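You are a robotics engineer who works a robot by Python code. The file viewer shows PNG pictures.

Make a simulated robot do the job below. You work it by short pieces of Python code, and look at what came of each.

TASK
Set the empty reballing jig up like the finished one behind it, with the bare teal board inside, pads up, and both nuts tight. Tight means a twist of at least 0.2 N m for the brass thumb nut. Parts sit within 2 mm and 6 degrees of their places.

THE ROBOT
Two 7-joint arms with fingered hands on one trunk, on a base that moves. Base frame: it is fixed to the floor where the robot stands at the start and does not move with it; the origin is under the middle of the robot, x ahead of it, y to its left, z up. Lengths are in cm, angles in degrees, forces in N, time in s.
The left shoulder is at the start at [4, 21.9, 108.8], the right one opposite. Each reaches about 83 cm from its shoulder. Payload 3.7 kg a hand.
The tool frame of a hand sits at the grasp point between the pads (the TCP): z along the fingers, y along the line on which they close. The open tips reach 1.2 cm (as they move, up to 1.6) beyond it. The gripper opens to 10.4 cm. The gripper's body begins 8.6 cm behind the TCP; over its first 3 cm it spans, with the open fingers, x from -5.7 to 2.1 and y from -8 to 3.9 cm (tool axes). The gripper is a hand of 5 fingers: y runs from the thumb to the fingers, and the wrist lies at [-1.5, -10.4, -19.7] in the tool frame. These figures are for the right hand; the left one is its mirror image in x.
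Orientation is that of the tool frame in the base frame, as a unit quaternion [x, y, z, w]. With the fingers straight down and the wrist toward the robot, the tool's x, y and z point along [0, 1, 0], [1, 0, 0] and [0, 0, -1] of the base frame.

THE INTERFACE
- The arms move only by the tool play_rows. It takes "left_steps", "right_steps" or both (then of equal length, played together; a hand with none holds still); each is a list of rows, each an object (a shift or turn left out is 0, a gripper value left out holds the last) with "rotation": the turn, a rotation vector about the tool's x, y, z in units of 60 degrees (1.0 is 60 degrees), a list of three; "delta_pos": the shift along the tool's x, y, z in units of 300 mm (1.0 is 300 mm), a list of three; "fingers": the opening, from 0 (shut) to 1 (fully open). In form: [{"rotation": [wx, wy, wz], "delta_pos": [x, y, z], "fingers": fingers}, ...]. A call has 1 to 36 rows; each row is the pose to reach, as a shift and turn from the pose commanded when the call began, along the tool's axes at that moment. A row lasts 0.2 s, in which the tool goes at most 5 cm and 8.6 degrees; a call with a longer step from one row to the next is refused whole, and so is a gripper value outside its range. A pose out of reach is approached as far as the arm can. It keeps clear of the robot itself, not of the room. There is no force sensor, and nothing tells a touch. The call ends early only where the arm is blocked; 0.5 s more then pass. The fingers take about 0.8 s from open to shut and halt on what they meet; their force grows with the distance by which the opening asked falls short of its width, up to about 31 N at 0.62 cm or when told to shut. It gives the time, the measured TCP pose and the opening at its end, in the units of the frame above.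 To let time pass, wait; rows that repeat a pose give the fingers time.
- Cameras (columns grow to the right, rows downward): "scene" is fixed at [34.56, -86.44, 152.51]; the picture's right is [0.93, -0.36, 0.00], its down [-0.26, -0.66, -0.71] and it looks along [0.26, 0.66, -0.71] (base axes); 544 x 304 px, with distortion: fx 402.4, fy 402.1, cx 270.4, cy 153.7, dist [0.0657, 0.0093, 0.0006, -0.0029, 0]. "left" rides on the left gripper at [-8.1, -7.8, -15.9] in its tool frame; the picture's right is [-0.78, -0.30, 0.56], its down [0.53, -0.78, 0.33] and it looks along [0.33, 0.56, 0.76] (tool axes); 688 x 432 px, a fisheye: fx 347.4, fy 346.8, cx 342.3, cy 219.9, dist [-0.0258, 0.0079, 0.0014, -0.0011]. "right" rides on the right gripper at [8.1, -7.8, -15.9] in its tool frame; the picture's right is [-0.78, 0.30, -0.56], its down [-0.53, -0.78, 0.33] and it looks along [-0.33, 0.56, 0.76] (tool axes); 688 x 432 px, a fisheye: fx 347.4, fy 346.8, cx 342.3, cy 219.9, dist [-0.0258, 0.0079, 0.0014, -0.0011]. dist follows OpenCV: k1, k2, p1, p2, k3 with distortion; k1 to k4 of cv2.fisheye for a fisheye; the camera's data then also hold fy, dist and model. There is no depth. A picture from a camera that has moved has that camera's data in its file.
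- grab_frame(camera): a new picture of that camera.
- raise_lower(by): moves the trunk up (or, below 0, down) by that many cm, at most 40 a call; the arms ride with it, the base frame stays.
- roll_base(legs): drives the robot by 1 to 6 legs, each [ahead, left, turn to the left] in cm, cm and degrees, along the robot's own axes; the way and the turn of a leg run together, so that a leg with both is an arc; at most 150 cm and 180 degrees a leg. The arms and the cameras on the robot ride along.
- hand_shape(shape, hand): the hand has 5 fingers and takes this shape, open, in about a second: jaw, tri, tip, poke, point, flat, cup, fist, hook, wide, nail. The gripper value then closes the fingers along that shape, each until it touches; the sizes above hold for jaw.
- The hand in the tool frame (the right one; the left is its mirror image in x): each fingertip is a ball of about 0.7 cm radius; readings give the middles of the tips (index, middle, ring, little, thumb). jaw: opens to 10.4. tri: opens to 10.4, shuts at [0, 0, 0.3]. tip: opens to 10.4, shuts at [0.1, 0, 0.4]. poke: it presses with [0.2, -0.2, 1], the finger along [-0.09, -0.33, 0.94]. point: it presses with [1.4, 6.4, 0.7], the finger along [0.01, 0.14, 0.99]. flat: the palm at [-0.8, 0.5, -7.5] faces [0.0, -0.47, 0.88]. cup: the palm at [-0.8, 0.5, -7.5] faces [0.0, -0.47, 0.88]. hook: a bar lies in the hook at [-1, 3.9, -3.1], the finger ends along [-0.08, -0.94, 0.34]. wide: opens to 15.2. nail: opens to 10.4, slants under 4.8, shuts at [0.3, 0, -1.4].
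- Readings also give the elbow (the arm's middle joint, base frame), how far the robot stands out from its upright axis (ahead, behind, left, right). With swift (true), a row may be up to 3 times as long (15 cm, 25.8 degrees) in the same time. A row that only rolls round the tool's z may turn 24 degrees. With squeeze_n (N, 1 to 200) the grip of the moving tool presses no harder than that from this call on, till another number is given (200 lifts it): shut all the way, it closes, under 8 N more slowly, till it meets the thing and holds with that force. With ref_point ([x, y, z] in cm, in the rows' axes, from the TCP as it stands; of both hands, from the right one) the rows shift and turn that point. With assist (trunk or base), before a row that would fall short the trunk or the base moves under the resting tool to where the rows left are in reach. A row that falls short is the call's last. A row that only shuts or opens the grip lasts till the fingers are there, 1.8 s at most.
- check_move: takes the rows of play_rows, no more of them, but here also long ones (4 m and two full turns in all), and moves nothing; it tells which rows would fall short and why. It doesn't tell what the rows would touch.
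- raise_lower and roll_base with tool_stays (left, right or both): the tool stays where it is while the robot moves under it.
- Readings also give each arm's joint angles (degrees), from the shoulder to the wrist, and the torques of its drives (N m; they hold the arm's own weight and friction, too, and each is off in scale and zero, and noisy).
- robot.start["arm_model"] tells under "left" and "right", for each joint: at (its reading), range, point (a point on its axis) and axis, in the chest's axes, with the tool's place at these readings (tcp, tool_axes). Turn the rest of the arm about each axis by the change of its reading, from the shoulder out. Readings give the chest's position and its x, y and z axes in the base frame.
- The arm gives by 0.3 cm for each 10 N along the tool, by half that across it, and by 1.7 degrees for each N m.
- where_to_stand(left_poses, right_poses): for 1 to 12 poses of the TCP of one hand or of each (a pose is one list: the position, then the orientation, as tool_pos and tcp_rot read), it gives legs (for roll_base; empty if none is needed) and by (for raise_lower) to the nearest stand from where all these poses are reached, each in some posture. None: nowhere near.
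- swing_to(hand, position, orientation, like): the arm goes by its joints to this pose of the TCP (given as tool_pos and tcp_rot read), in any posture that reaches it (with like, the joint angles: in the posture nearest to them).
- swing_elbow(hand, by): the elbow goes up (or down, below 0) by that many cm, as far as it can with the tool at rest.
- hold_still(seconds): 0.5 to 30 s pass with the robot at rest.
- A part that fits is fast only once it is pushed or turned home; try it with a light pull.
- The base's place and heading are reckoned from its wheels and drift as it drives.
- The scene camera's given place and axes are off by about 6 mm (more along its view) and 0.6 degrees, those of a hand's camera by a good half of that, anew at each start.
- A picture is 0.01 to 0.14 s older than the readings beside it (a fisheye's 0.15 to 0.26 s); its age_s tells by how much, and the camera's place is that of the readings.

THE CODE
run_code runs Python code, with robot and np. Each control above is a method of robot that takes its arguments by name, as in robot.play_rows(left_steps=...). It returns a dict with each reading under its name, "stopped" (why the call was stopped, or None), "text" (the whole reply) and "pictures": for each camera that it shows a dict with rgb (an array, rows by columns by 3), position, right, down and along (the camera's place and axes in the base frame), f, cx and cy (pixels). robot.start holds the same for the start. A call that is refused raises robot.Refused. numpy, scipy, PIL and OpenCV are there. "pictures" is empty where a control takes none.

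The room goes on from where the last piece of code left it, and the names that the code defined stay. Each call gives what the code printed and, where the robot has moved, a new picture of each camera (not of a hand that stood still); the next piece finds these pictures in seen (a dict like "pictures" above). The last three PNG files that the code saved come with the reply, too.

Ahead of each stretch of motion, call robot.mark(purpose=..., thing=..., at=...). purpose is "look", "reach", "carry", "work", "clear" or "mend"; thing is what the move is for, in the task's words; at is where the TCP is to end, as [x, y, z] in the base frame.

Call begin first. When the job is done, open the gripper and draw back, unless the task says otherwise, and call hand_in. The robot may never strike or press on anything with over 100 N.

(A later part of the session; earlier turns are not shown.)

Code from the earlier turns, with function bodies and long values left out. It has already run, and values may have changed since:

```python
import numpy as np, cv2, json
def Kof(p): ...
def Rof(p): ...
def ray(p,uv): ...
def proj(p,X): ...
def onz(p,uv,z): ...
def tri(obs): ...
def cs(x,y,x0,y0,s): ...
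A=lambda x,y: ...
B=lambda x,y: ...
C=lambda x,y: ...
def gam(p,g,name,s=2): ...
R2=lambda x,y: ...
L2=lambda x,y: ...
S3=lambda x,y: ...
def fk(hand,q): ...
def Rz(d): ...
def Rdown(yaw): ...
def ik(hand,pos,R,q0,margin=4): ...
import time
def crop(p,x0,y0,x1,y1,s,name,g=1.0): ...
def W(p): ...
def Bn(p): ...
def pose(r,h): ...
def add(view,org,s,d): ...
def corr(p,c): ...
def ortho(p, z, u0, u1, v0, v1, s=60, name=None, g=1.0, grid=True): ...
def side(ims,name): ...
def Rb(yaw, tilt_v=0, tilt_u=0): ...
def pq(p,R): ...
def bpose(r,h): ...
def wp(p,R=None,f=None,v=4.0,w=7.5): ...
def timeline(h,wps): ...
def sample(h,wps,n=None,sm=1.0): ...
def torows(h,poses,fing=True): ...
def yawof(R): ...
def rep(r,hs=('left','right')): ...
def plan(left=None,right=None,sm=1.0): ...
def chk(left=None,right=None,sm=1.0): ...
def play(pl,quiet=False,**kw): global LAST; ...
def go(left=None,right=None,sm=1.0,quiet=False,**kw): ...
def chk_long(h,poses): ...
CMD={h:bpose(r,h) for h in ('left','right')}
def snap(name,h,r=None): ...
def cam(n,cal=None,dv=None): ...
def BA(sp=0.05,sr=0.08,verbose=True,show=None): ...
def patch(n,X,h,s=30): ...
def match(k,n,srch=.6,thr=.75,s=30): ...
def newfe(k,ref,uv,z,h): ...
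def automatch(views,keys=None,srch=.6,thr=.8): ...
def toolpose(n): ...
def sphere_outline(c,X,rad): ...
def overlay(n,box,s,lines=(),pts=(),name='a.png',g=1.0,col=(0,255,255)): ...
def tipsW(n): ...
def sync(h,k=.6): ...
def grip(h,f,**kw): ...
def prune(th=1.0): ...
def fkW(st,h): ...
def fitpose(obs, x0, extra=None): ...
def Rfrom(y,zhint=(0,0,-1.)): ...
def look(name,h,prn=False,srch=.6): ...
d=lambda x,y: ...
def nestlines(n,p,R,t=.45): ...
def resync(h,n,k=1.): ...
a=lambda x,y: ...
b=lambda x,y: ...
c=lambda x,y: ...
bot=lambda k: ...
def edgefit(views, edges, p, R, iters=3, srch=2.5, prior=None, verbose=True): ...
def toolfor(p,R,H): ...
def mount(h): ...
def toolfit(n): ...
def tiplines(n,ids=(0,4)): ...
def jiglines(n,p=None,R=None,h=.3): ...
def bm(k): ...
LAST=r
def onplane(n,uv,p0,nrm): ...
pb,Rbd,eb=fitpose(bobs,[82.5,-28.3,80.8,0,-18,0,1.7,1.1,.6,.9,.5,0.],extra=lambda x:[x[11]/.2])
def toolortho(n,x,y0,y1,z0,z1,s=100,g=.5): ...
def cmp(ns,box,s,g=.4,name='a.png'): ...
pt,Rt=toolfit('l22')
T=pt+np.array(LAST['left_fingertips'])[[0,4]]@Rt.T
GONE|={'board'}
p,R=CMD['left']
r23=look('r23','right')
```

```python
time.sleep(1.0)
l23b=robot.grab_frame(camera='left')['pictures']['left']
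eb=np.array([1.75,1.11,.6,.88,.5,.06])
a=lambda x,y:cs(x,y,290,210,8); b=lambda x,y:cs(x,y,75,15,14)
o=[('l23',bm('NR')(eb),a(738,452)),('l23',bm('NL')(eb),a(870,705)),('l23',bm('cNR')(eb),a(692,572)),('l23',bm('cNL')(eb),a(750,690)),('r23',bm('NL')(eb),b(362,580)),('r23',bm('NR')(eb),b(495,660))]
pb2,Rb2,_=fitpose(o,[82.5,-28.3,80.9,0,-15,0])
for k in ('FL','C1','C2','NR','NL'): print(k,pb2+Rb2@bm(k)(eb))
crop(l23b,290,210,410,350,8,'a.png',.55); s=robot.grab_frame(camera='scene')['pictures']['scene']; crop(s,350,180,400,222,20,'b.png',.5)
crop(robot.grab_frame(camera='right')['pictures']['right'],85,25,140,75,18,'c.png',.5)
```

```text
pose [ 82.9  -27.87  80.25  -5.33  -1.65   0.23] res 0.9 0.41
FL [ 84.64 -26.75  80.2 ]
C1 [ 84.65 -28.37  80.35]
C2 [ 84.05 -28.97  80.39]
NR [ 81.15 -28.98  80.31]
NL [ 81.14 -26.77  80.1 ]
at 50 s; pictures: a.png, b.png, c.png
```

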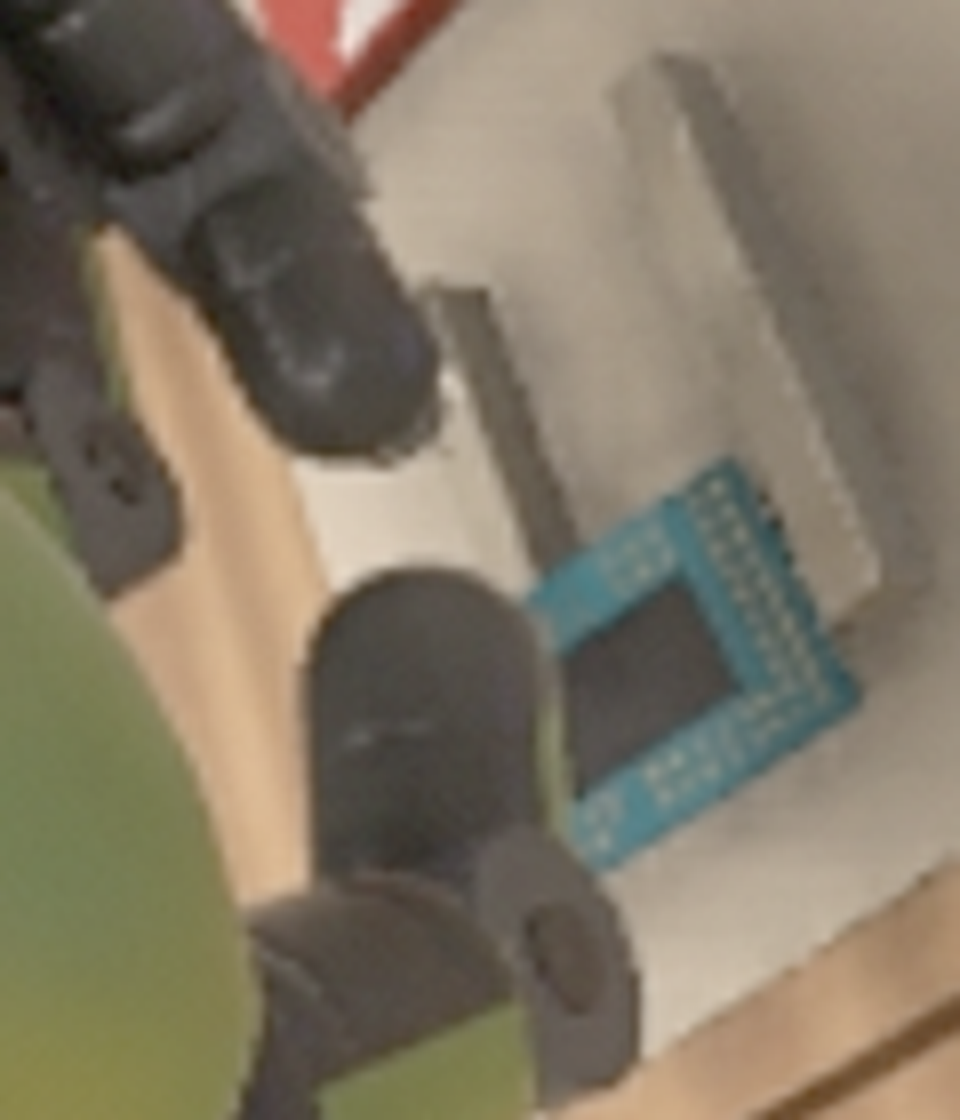

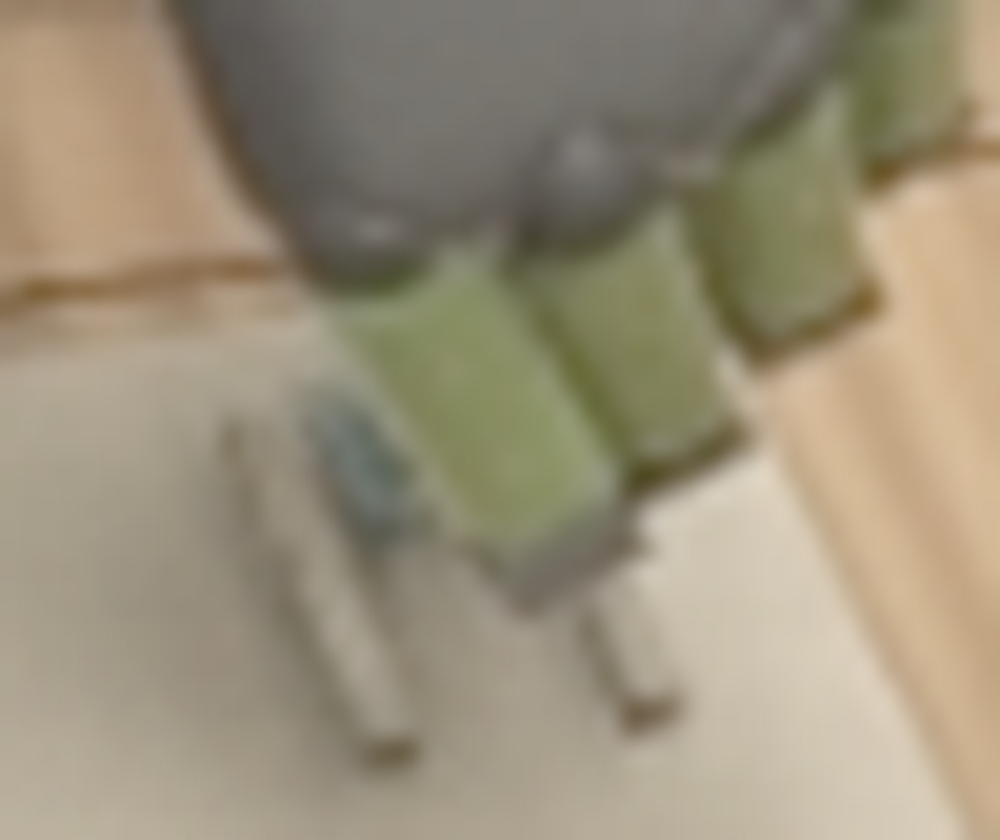

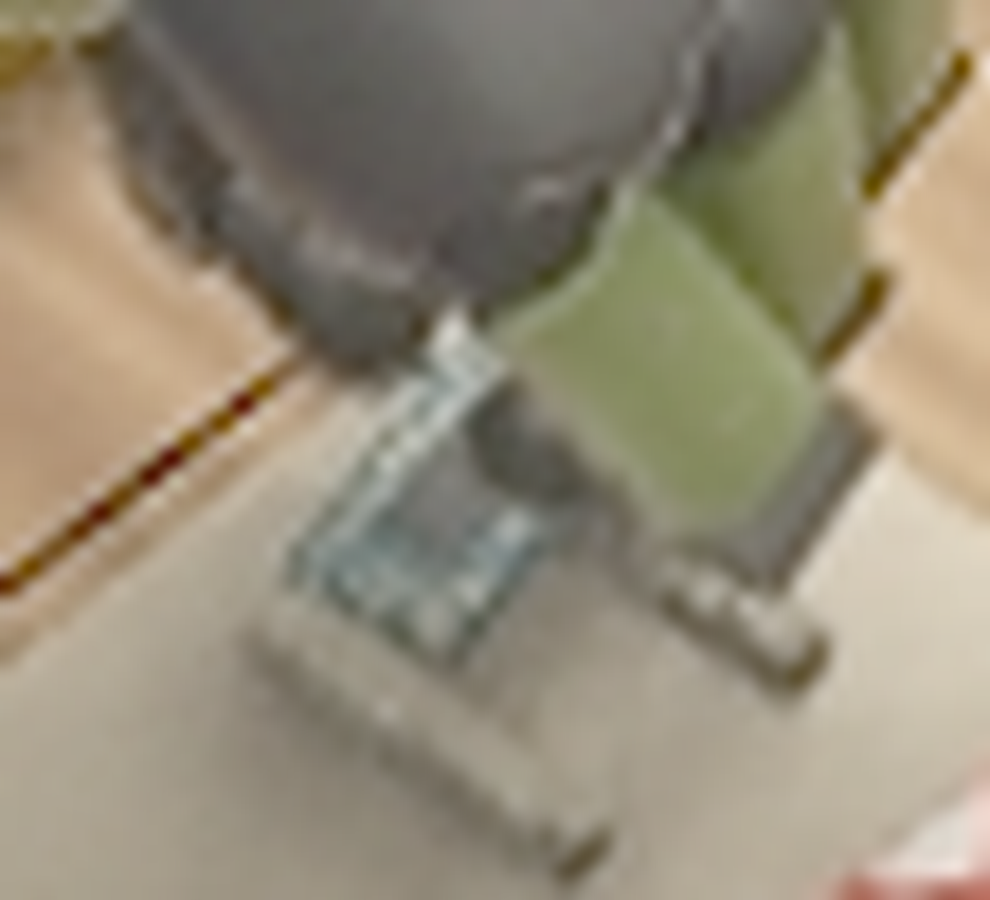

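```python
robot.mark(purpose="mend",thing="teal board",at=list(W([82.4,-28,81.3])))
resync('left','l23',.7)
p,R=CMD['left']
r=go(left=[wp(p+[.35,.5,-.9],f=.34,v=.6)])
l24=look('l24','left')
overlay('l24',(290,210,420,350),8,name='a.png',g=.6)
```

```text
t 50.8 stopped None
left [ 82.48 -27.99  81.43] err [ 0.01  0.05 -0.01] [-0.04 -0.04 -0.06] yaw -90.3 w 3.5 
  q [81.0, 23.3, -90.5, 75.8, 95.6, -44.4, -49.9] tq [16.31, 0.69, 7.68, 0.26, 0.15, 0.77, 0.12] 
  tips [[-0.24, 2.4, -1.35], [0.93, -0.4, -4.6], [2.5, -0.72, -5.5], [3.74, -0.86, -6.18], [-0.2, -2.51, -1.51]]
l24 5; 

l24 tool [ 82.46 -28.09  81.38] dv [ 0.04  0.12  0.1  -0.05  0.02  0.04]
at 51 s; pictures: scene, left, a.png
```

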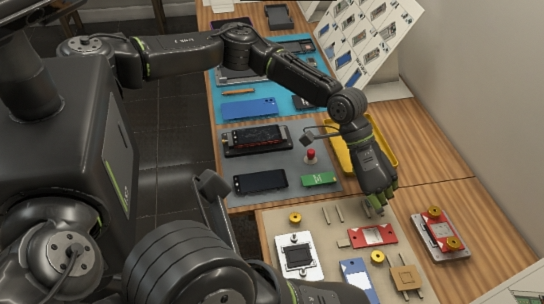

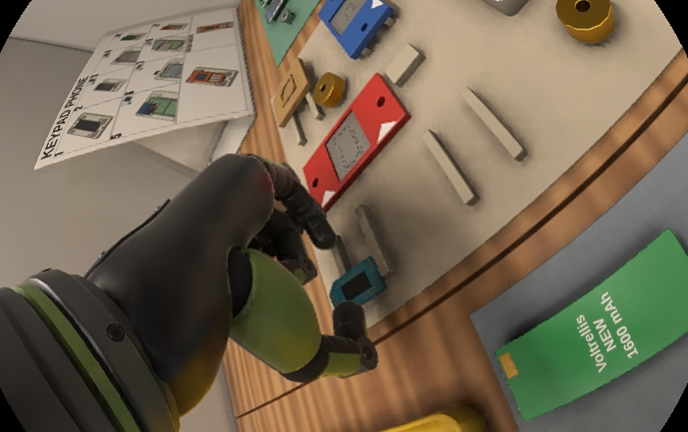

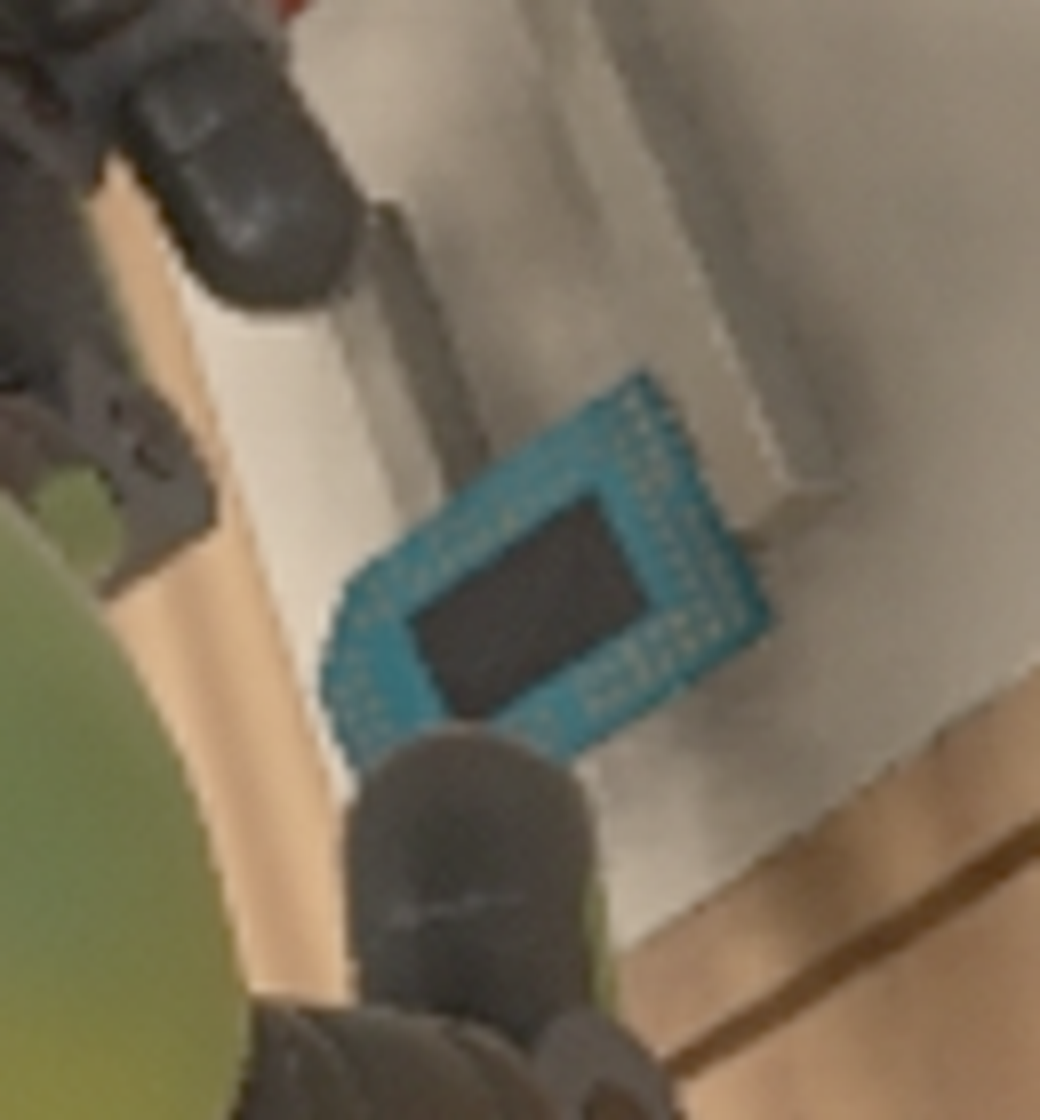

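```python
r24=look('r24','right'); s24=look('s24','scene')
a=lambda x,y:cs(x,y,290,210,8); b=lambda x,y:cs(x,y,75,15,14)
def bmb(k): return lambda e:bm(k)(e)-[0,0,.13]
o=[('l24',bm('NR'),a(636,372)),('l24',bm('NL'),a(762,635)),('l24',bm('C2'),a(350,575)),('l24',bm('C1'),a(316,685)),('l24',bm('cFR'),a(405,617)),('l24',bm('cNR'),a(594,488)),('l24',bm('cNL'),a(654,608)),
('l23',bm('NR'),a(733,455)),('l23',bm('NL'),a(862,708)),('l23',bm('cNR'),a(692,572)),('l23',bm('cNL'),a(750,690)),('r23',bm('NL'),b(365,575)),('r23',bm('NR'),b(495,652))]
pb2,Rb2,e2=fitpose(o,[82.5,-28.3,80.9,0,-15,0,*eb],extra=lambda x:(x[6:]-eb)/np.array([.08,.02,.05,.03,.03,.05]))
for k in ('FL','C1','C2','NR','NL'): print(k,pb2+Rb2@bm(k)(e2))
def boardlines(n,p,R,e):
    return [proj(cam(n),W(p+np.array([bm(k)(e) for k in ks])@R.T)) for ks in (('FL','C1','C2','NR','NL','FL'),('cFL','cFR','cNR','cNL','cFL'))]
def box(n,u0,u1,v0,v1,z0,z1):
    return [proj(cam(n),W(np.array([[u0,v0,z],[u1,v0,z],[u1,v1,z],[u0,v1,z],[u0,v0,z]]))) for z in (z0,z1)]
st=lambda n:box(n,79.95,80.45,-27.3,-31.8,80.13,80.93)+box(n,82.95,83.45,-27.3,-31.8,80.13,80.93)
overlay('l24',(290,195,420,335),8,boardlines('l24',pb2,Rb2,e2)+st('l24'),name='a.png',g=.6)
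overlay('r24',(85,25,140,80),18,boardlines('r24',pb2,Rb2,e2)+st('r24'),name='b.png',g=.6)
overlay('l20',(290,195,420,335),8,boardlines('l20',pb,Rbd,eb)+st('l20'),name='c.png',g=.6)
```

```text
r24 19; 

r24 tool [ 57.54 -64.56 108.53] dv [-0.02 -0.03  0.01 -0.03 -0.01  0.07]
s24 12; 

pose [ 82.69 -27.73  80.83  -1.61 -20.25   3.67   1.65   1.11   0.59   0.91   0.51   0.01] res 1.28 0.64
FL [ 84.17 -26.52  81.35]
C1 [ 84.26 -28.13  81.41]
C2 [ 83.74 -28.77  81.23]
NR [ 81.21 -28.95  80.3 ]
NL [ 81.08 -26.74  80.22]
at 51 s; pictures: a.png, b.png, c.png
```

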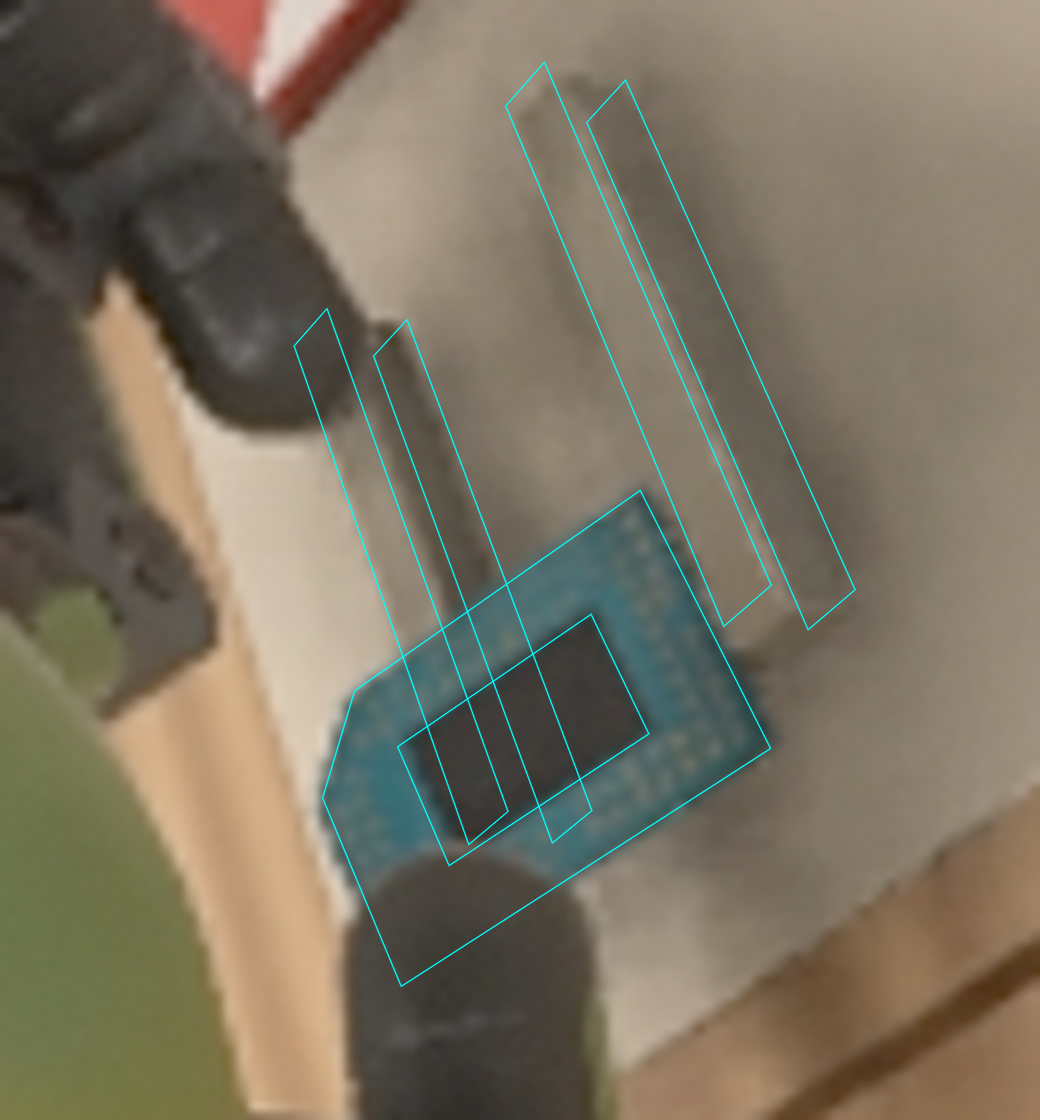

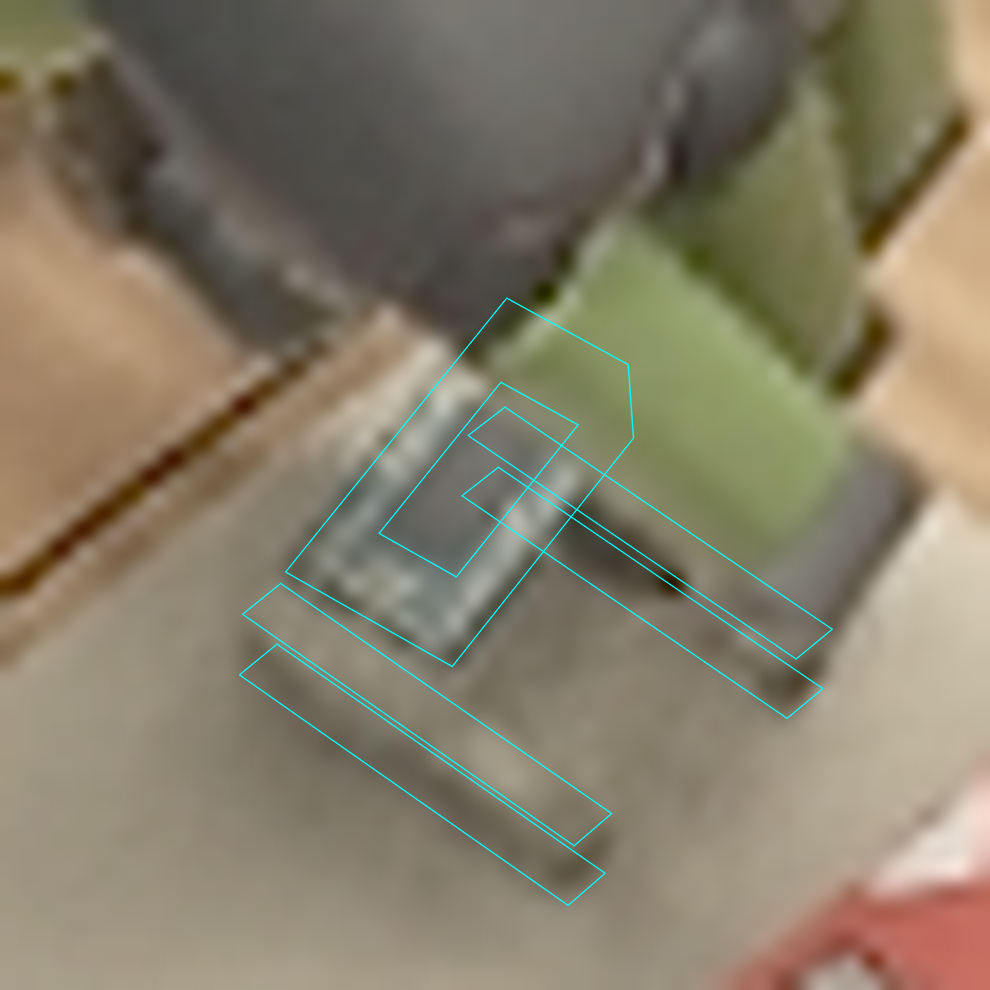

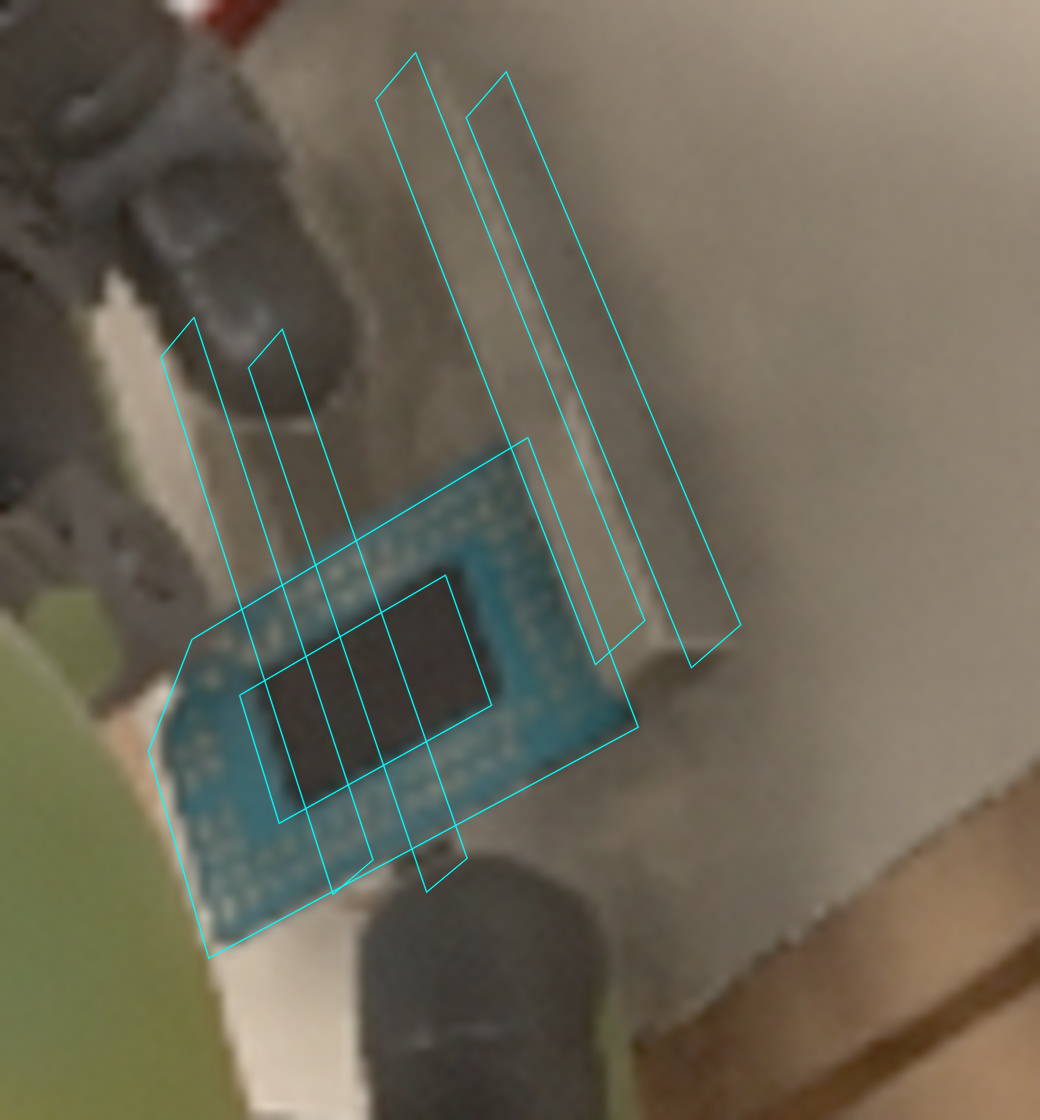

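```python
resync('left','l24',.6)
pb,Rbd,eb=pb2,Rb2,e2
Rg=Rz(3.3)@Rb(-90,-19.8); mid=np.array([-.25,-.1,-1.44])
pg=np.array([82.18,-27.77,80.98])-Rg@mid; print(pg)
robot.mark(purpose="mend",thing="teal board",at=list(W(pg)))
pl=plan(left=[wp(pg-Rg[:,2]*.8,Rg,v=.9),wp(pg,v=.5)]); pl['left']+=[(pg,Rg,.34),(pg,Rg,0.)]+[(pg,Rg,0.)]*4
r=play(pl,squeeze_n=5)
l25=look('l25','left')
pt,Rt=toolfit('l25'); T=pt+np.array(LAST['left_fingertips'])[[0,4]]@Rt.T; print(T,(T-pb)@Rbd)
overlay('l25',(290,210,410,350),8,boardlines('l25',pb,Rbd,eb),name='a.png',g=.55)
```

```text
[ 82.91 -27.83  79.71]
t 54.2 stopped None
left [ 82.95 -27.74  80.01] err [0.04 0.08 0.3 ] [-0.16 -0.43 -0.19] yaw -86.9 w 1.53 
  q [79.8, 23.5, -91.8, 76.1, 91.5, -41.2, -45.1] tq [14.81, 0.11, 7.02, -0.15, 0.04, 0.65, 0.06] 
  tips [[-0.39, 1.01, -1.42], [0.79, -0.37, -5.47], [2.37, -0.67, -6.19], [3.58, -0.68, -6.81], [-0.12, -2.12, -1.5]]
l25 2; 

l25 tool [ 82.93 -27.84  79.87] dv [ 0.07  0.02 -0.   -0.01  0.03  0.01]
[[ 82.13 -28.89  81.07]
 [ 82.19 -25.75  81.24]] [[-0.52 -1.13  0.41]
 [-0.2   1.99  0.59]]
at 54 s; pictures: scene, left, a.png
```

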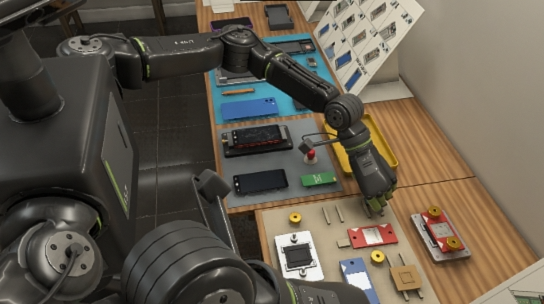

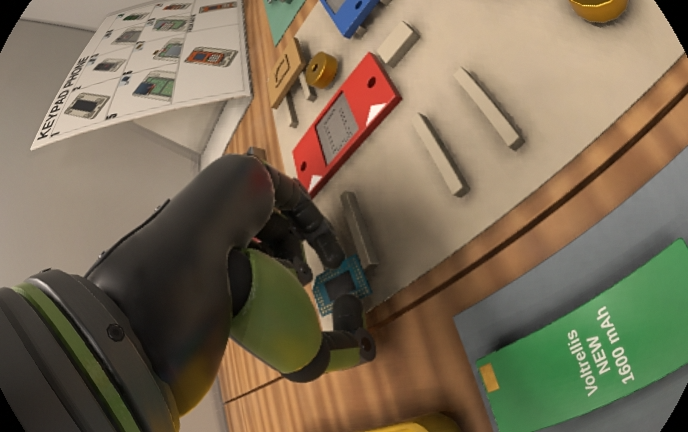

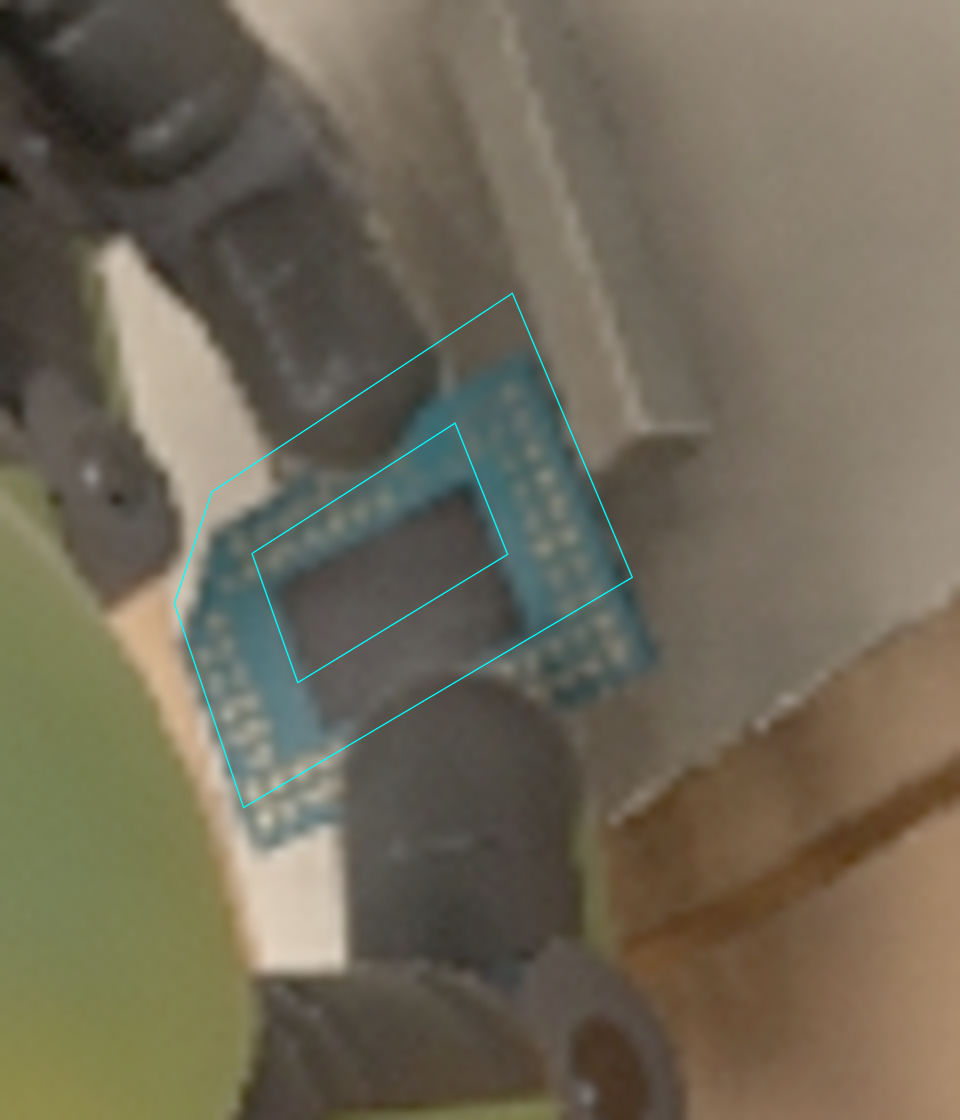

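```python
side([overlay('r2',(268,345,338,410),12,name=None,g=.55),overlay('l2',(340,345,410,410),12,name=None,g=.55)],'a.png')
side([overlay('l25',(310,235,380,305),12,name=None,g=.45),overlay('l22',(310,235,380,305),12,name=None,g=.45)],'b.png')
r25=look('r25','right'); s25=look('s25','scene')
side([overlay('r25',(80,20,140,80),14,name=None,g=.5),overlay('s25',(345,170,405,230),14,name=None,g=.5)],'c.png')
```

```text
r25 19; 

r25 tool [ 57.5  -64.57 108.55] dv [-0.01 -0.02  0.   -0.02 -0.01  0.05]
s25 12;
at 54 s; pictures: a.png, b.png, c.png
```

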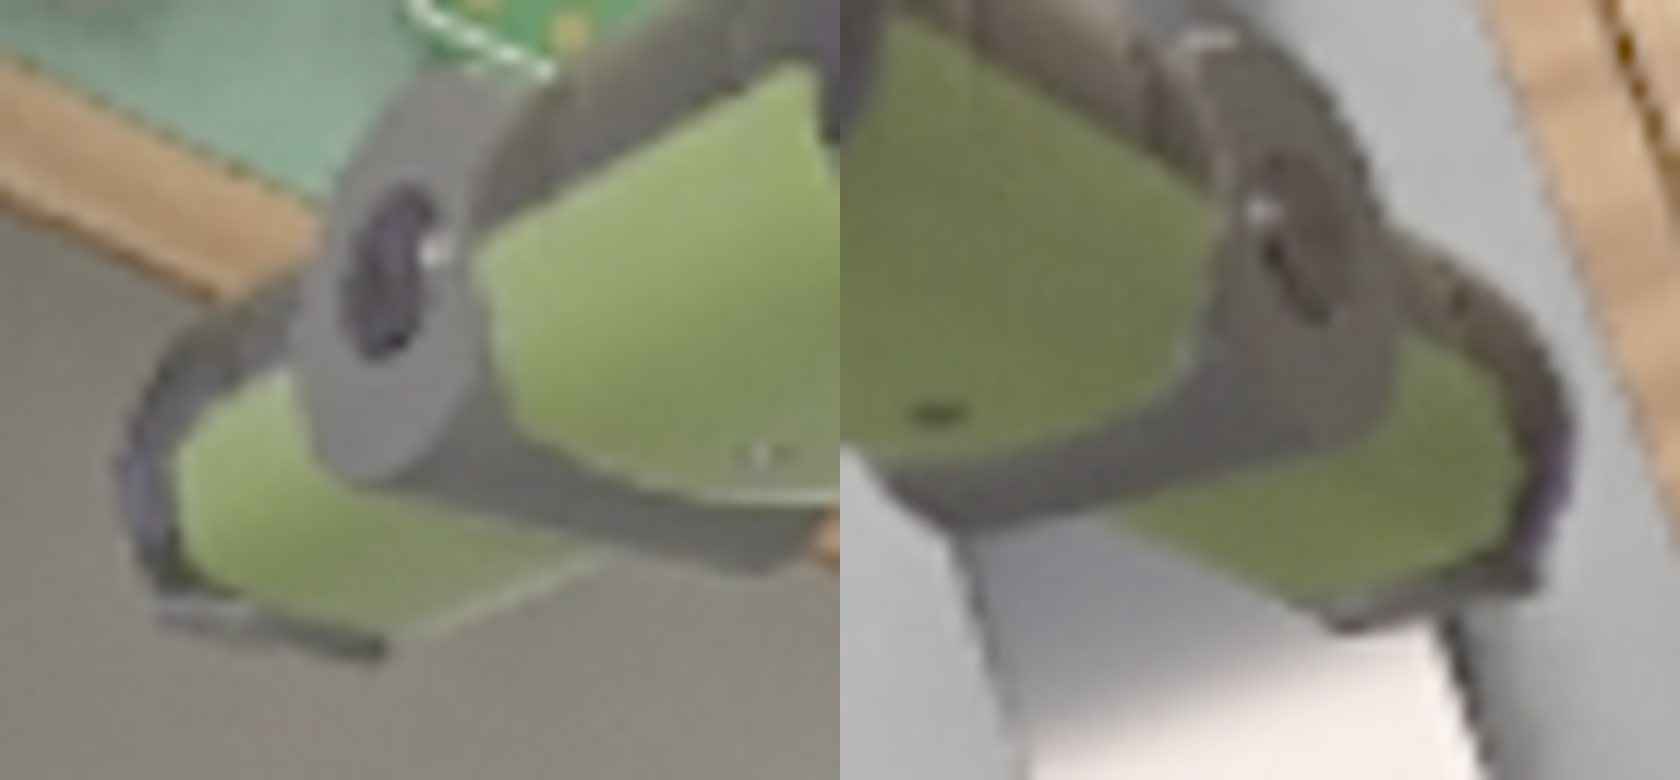

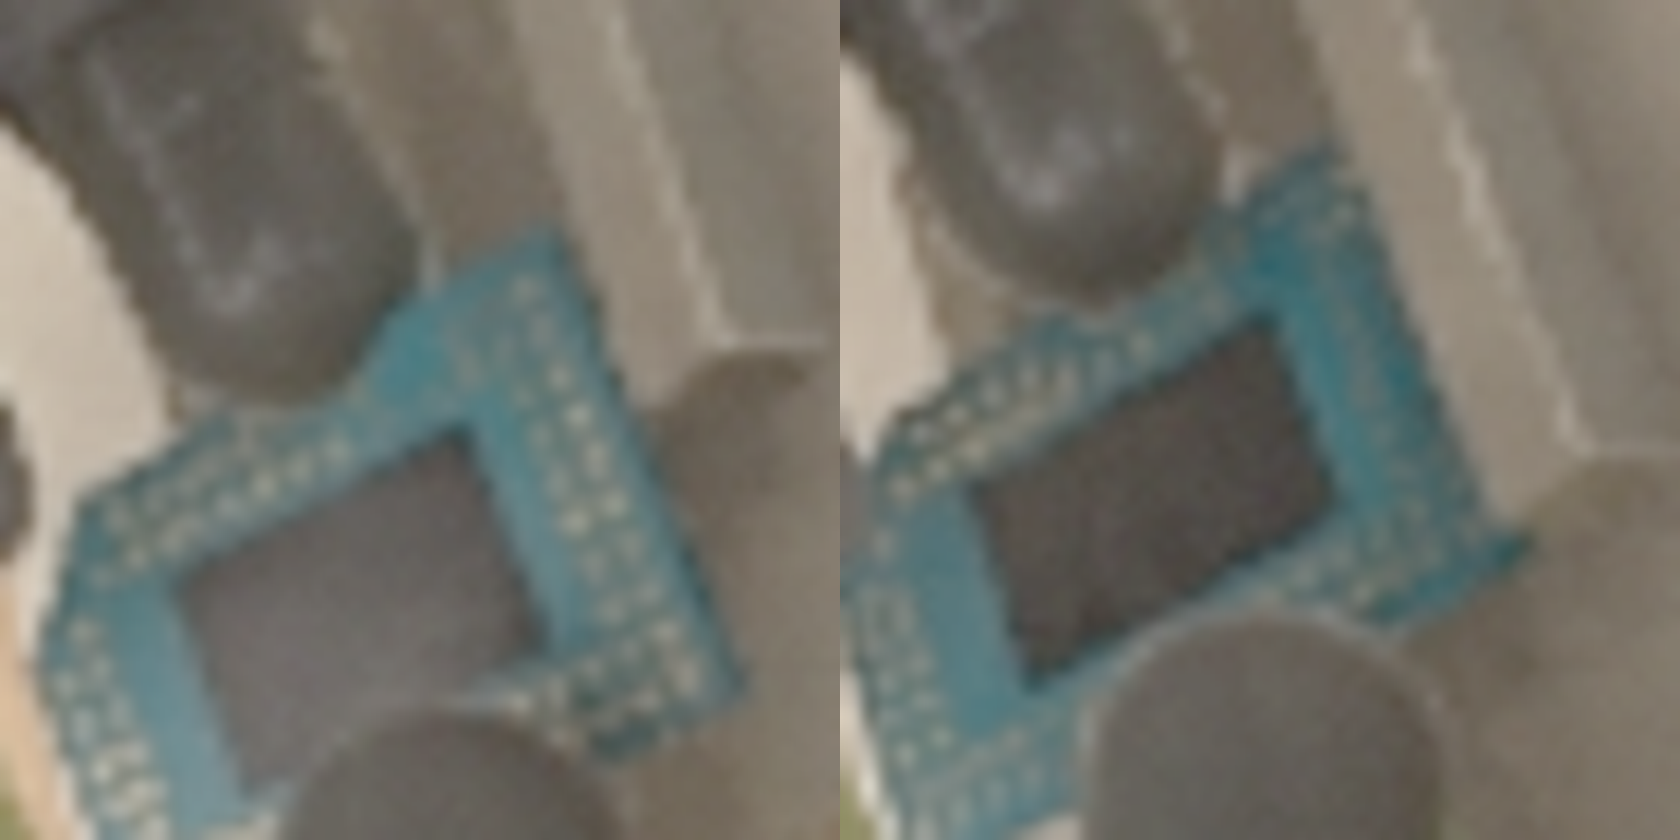

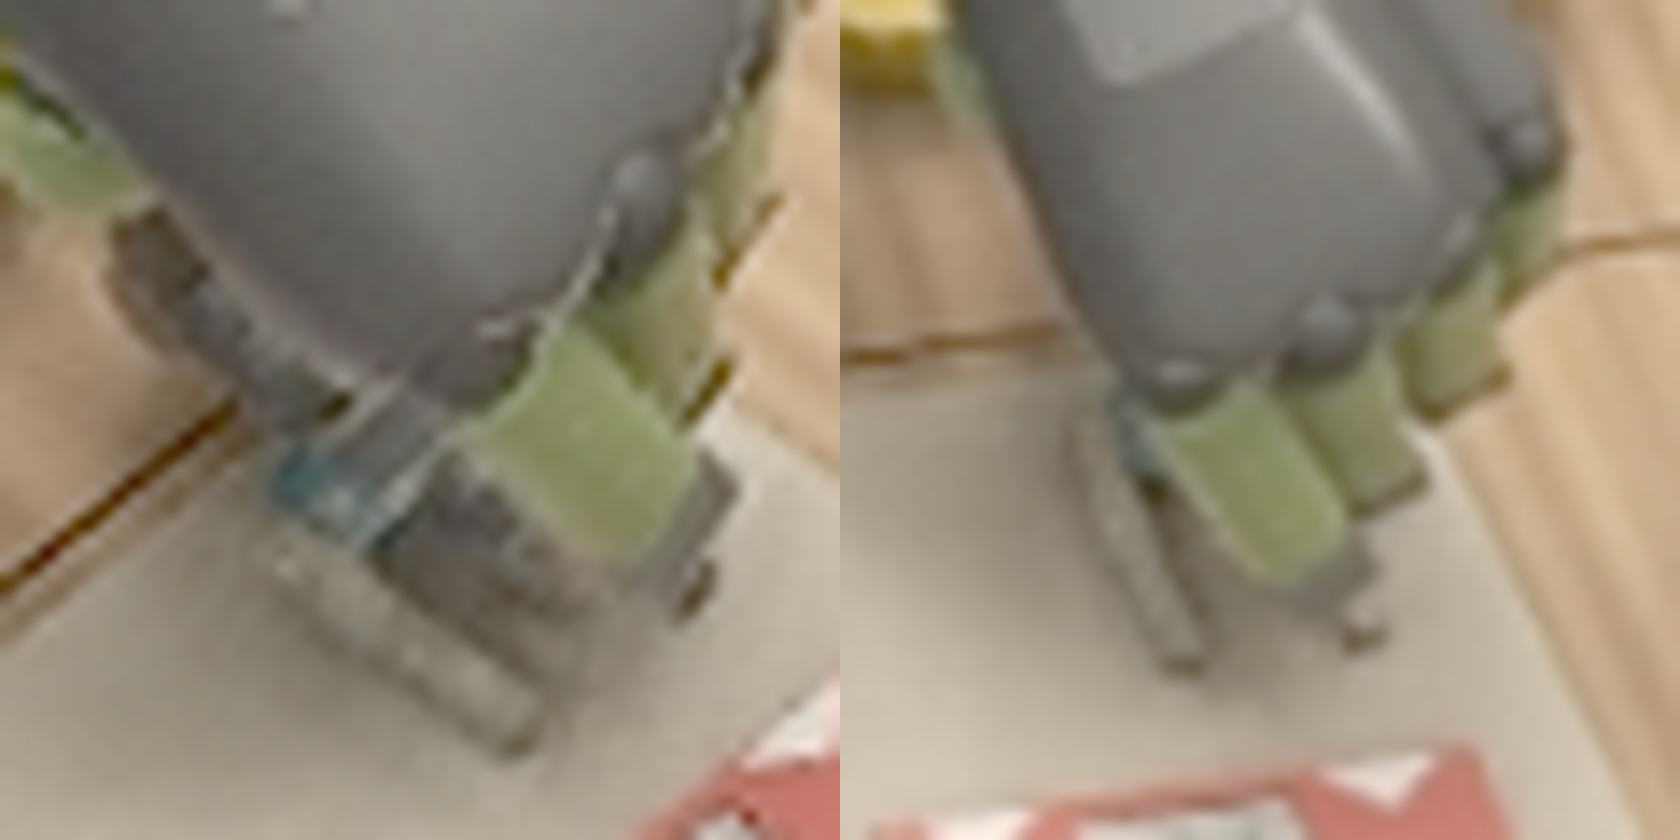

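```python
eb=np.array([1.7,1.1,.59,.88,.505,.03])
def bm(k):
    co=-.06
    return {'FL':lambda e:np.array([e[0],e[1],0]),'C1':lambda e:np.array([e[0],-e[1]+e[2],0]),'C2':lambda e:np.array([e[0]-e[2],-e[1],0]),'NR':lambda e:np.array([-e[0],-e[1],0]),'NL':lambda e:np.array([-e[0],e[1],0]),
    'cFL':lambda e:np.array([e[3]+co,e[4],e[5]]),'cFR':lambda e:np.array([e[3]+co,-e[4],e[5]]),'cNR':lambda e:np.array([-e[3]+co,-e[4],e[5]]),'cNL':lambda e:np.array([-e[3]+co,e[4],e[5]])}[k]
a=lambda x,y:cs(x,y,310,235,12); c=lambda x,y:cs(x,y,290,210,8); b=lambda x,y:cs(x,y,80,20,14)
o=[('l25','NR',a(548,222)),('l25','NL',a(738,695)),('l25','C2',a(82,495)),('l25','C1',a(38,665)),('l25','FL',c(257,855)),('l25','cFR',a(165,575)),('l25','cNR',a(468,420)),('l25','cNL',a(555,650)),('l25','cFL',a(245,800)),('r25','NL',b(265,492)),('r25','NR',b(358,548))]
pb3,Rb3,_=fitpose([(n,bm(k)(eb),u) for n,k,u in o],[82.5,-27.3,80.9,-15,-20,0])
pt,Rt=toolfit('l25'); tp=np.array(LAST['left_fingertips'])[[0,4]]
for k in ('FL','C1','C2','NR','NL'): print(k,pb3+Rb3@bm(k)(eb),'tool',Rt.T@(pb3+Rb3@bm(k)(eb)-pt))
print('tips in board frame',(pt+tp@Rt.T-pb3)@Rb3, 'tool',tp)
overlay('l25',(300,230,390,330),10,boardlines('l25',pb3,Rb3,eb)+tiplines('l25'),name='a.png',g=.55)
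```

```text
pose [ 82.57 -27.23  80.96 -10.47 -14.92  -3.58] res 1.06 0.48
FL [ 84.31 -26.22  81.21] tool [ 1.84 -1.54 -0.76]
C1 [ 84.17 -27.8   81.49] tool [ 1.72  0.03 -1.09]
C2 [ 83.55 -28.35  81.44] tool [ 1.09  0.55 -1.26]
NR [ 80.84 -28.25  80.7 ] tool [-1.69  0.3  -1.5 ]
NL [ 81.03 -26.09  80.32] tool [-1.54 -1.85 -1.05]
tips in board frame [[-0.34 -1.69 -0.09]
 [-0.36  1.37  0.64]] tool [[-0.39  1.01 -1.42]
 [-0.12 -2.12 -1.5 ]]
at 54 s; pictures: a.png
```

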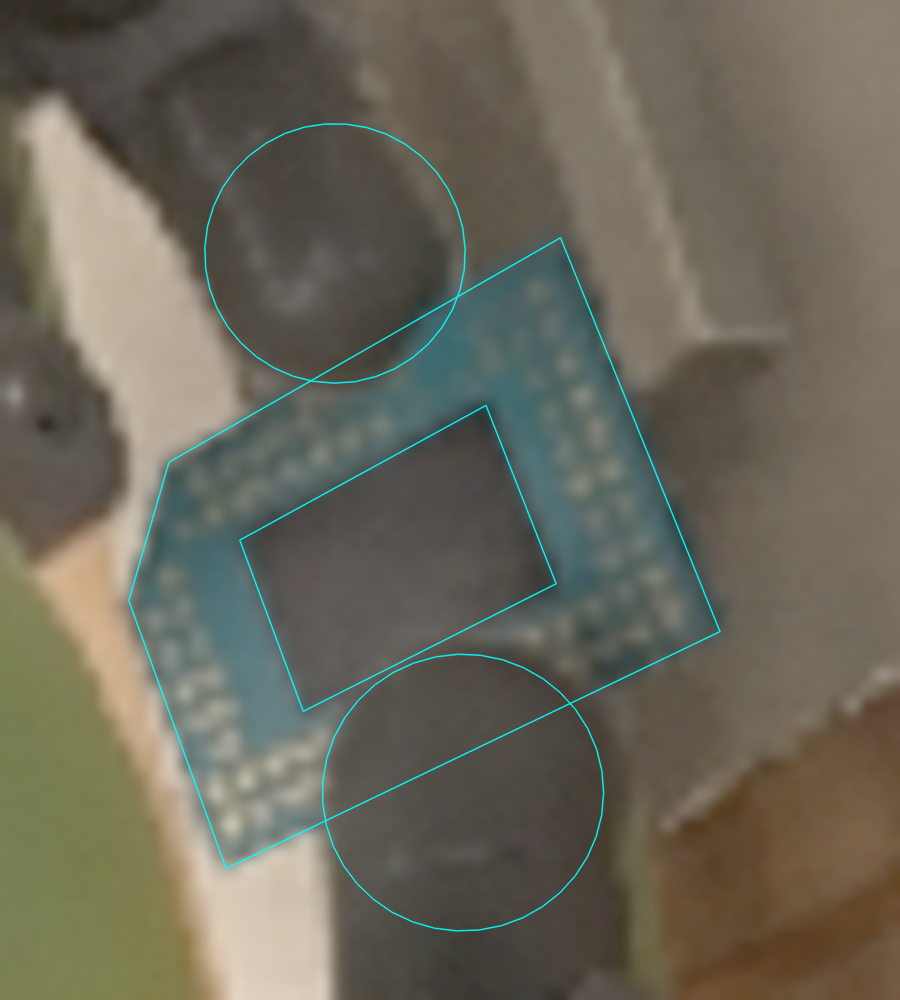

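```python
robot.mark(purpose="carry",thing="teal board",at=list(W([82.7,-27.8,80.7])))
p,R=CMD['left']
r=go(left=[wp(p-R[:,2]*.5,v=.1),wp(p-R[:,2]*1.0,v=.2)])
l26=look('l26','left')
side([overlay(n,(300,230,390,330),9,name=None,g=.55) for n in ('l25','l26')],'a.png')
```

```text
t 56.4 stopped None
left [ 82.53 -27.89  80.8 ] err [-0.04 -0.05  0.15] [-0.27 -0.44 -0.21] yaw -86.9 w 0.0 
  q [80.7, 24.1, -91.7, 77.8, 90.9, -41.7, -43.4] tq [15.42, 0.53, 7.41, -0.34, 0.04, 0.61, 0.09] 
  tips [[-0.42, 0.19, -1.29], [0.82, -0.26, -5.68], [2.54, -0.5, -6.44], [3.74, -0.59, -6.9], [-0.24, -1.0, -1.66]]
l26 4; 

l26 tool [ 82.5  -27.92  80.71] dv [-0.02  0.06  0.03 -0.04  0.02  0.01]
at 56 s; pictures: scene, left, a.png
```

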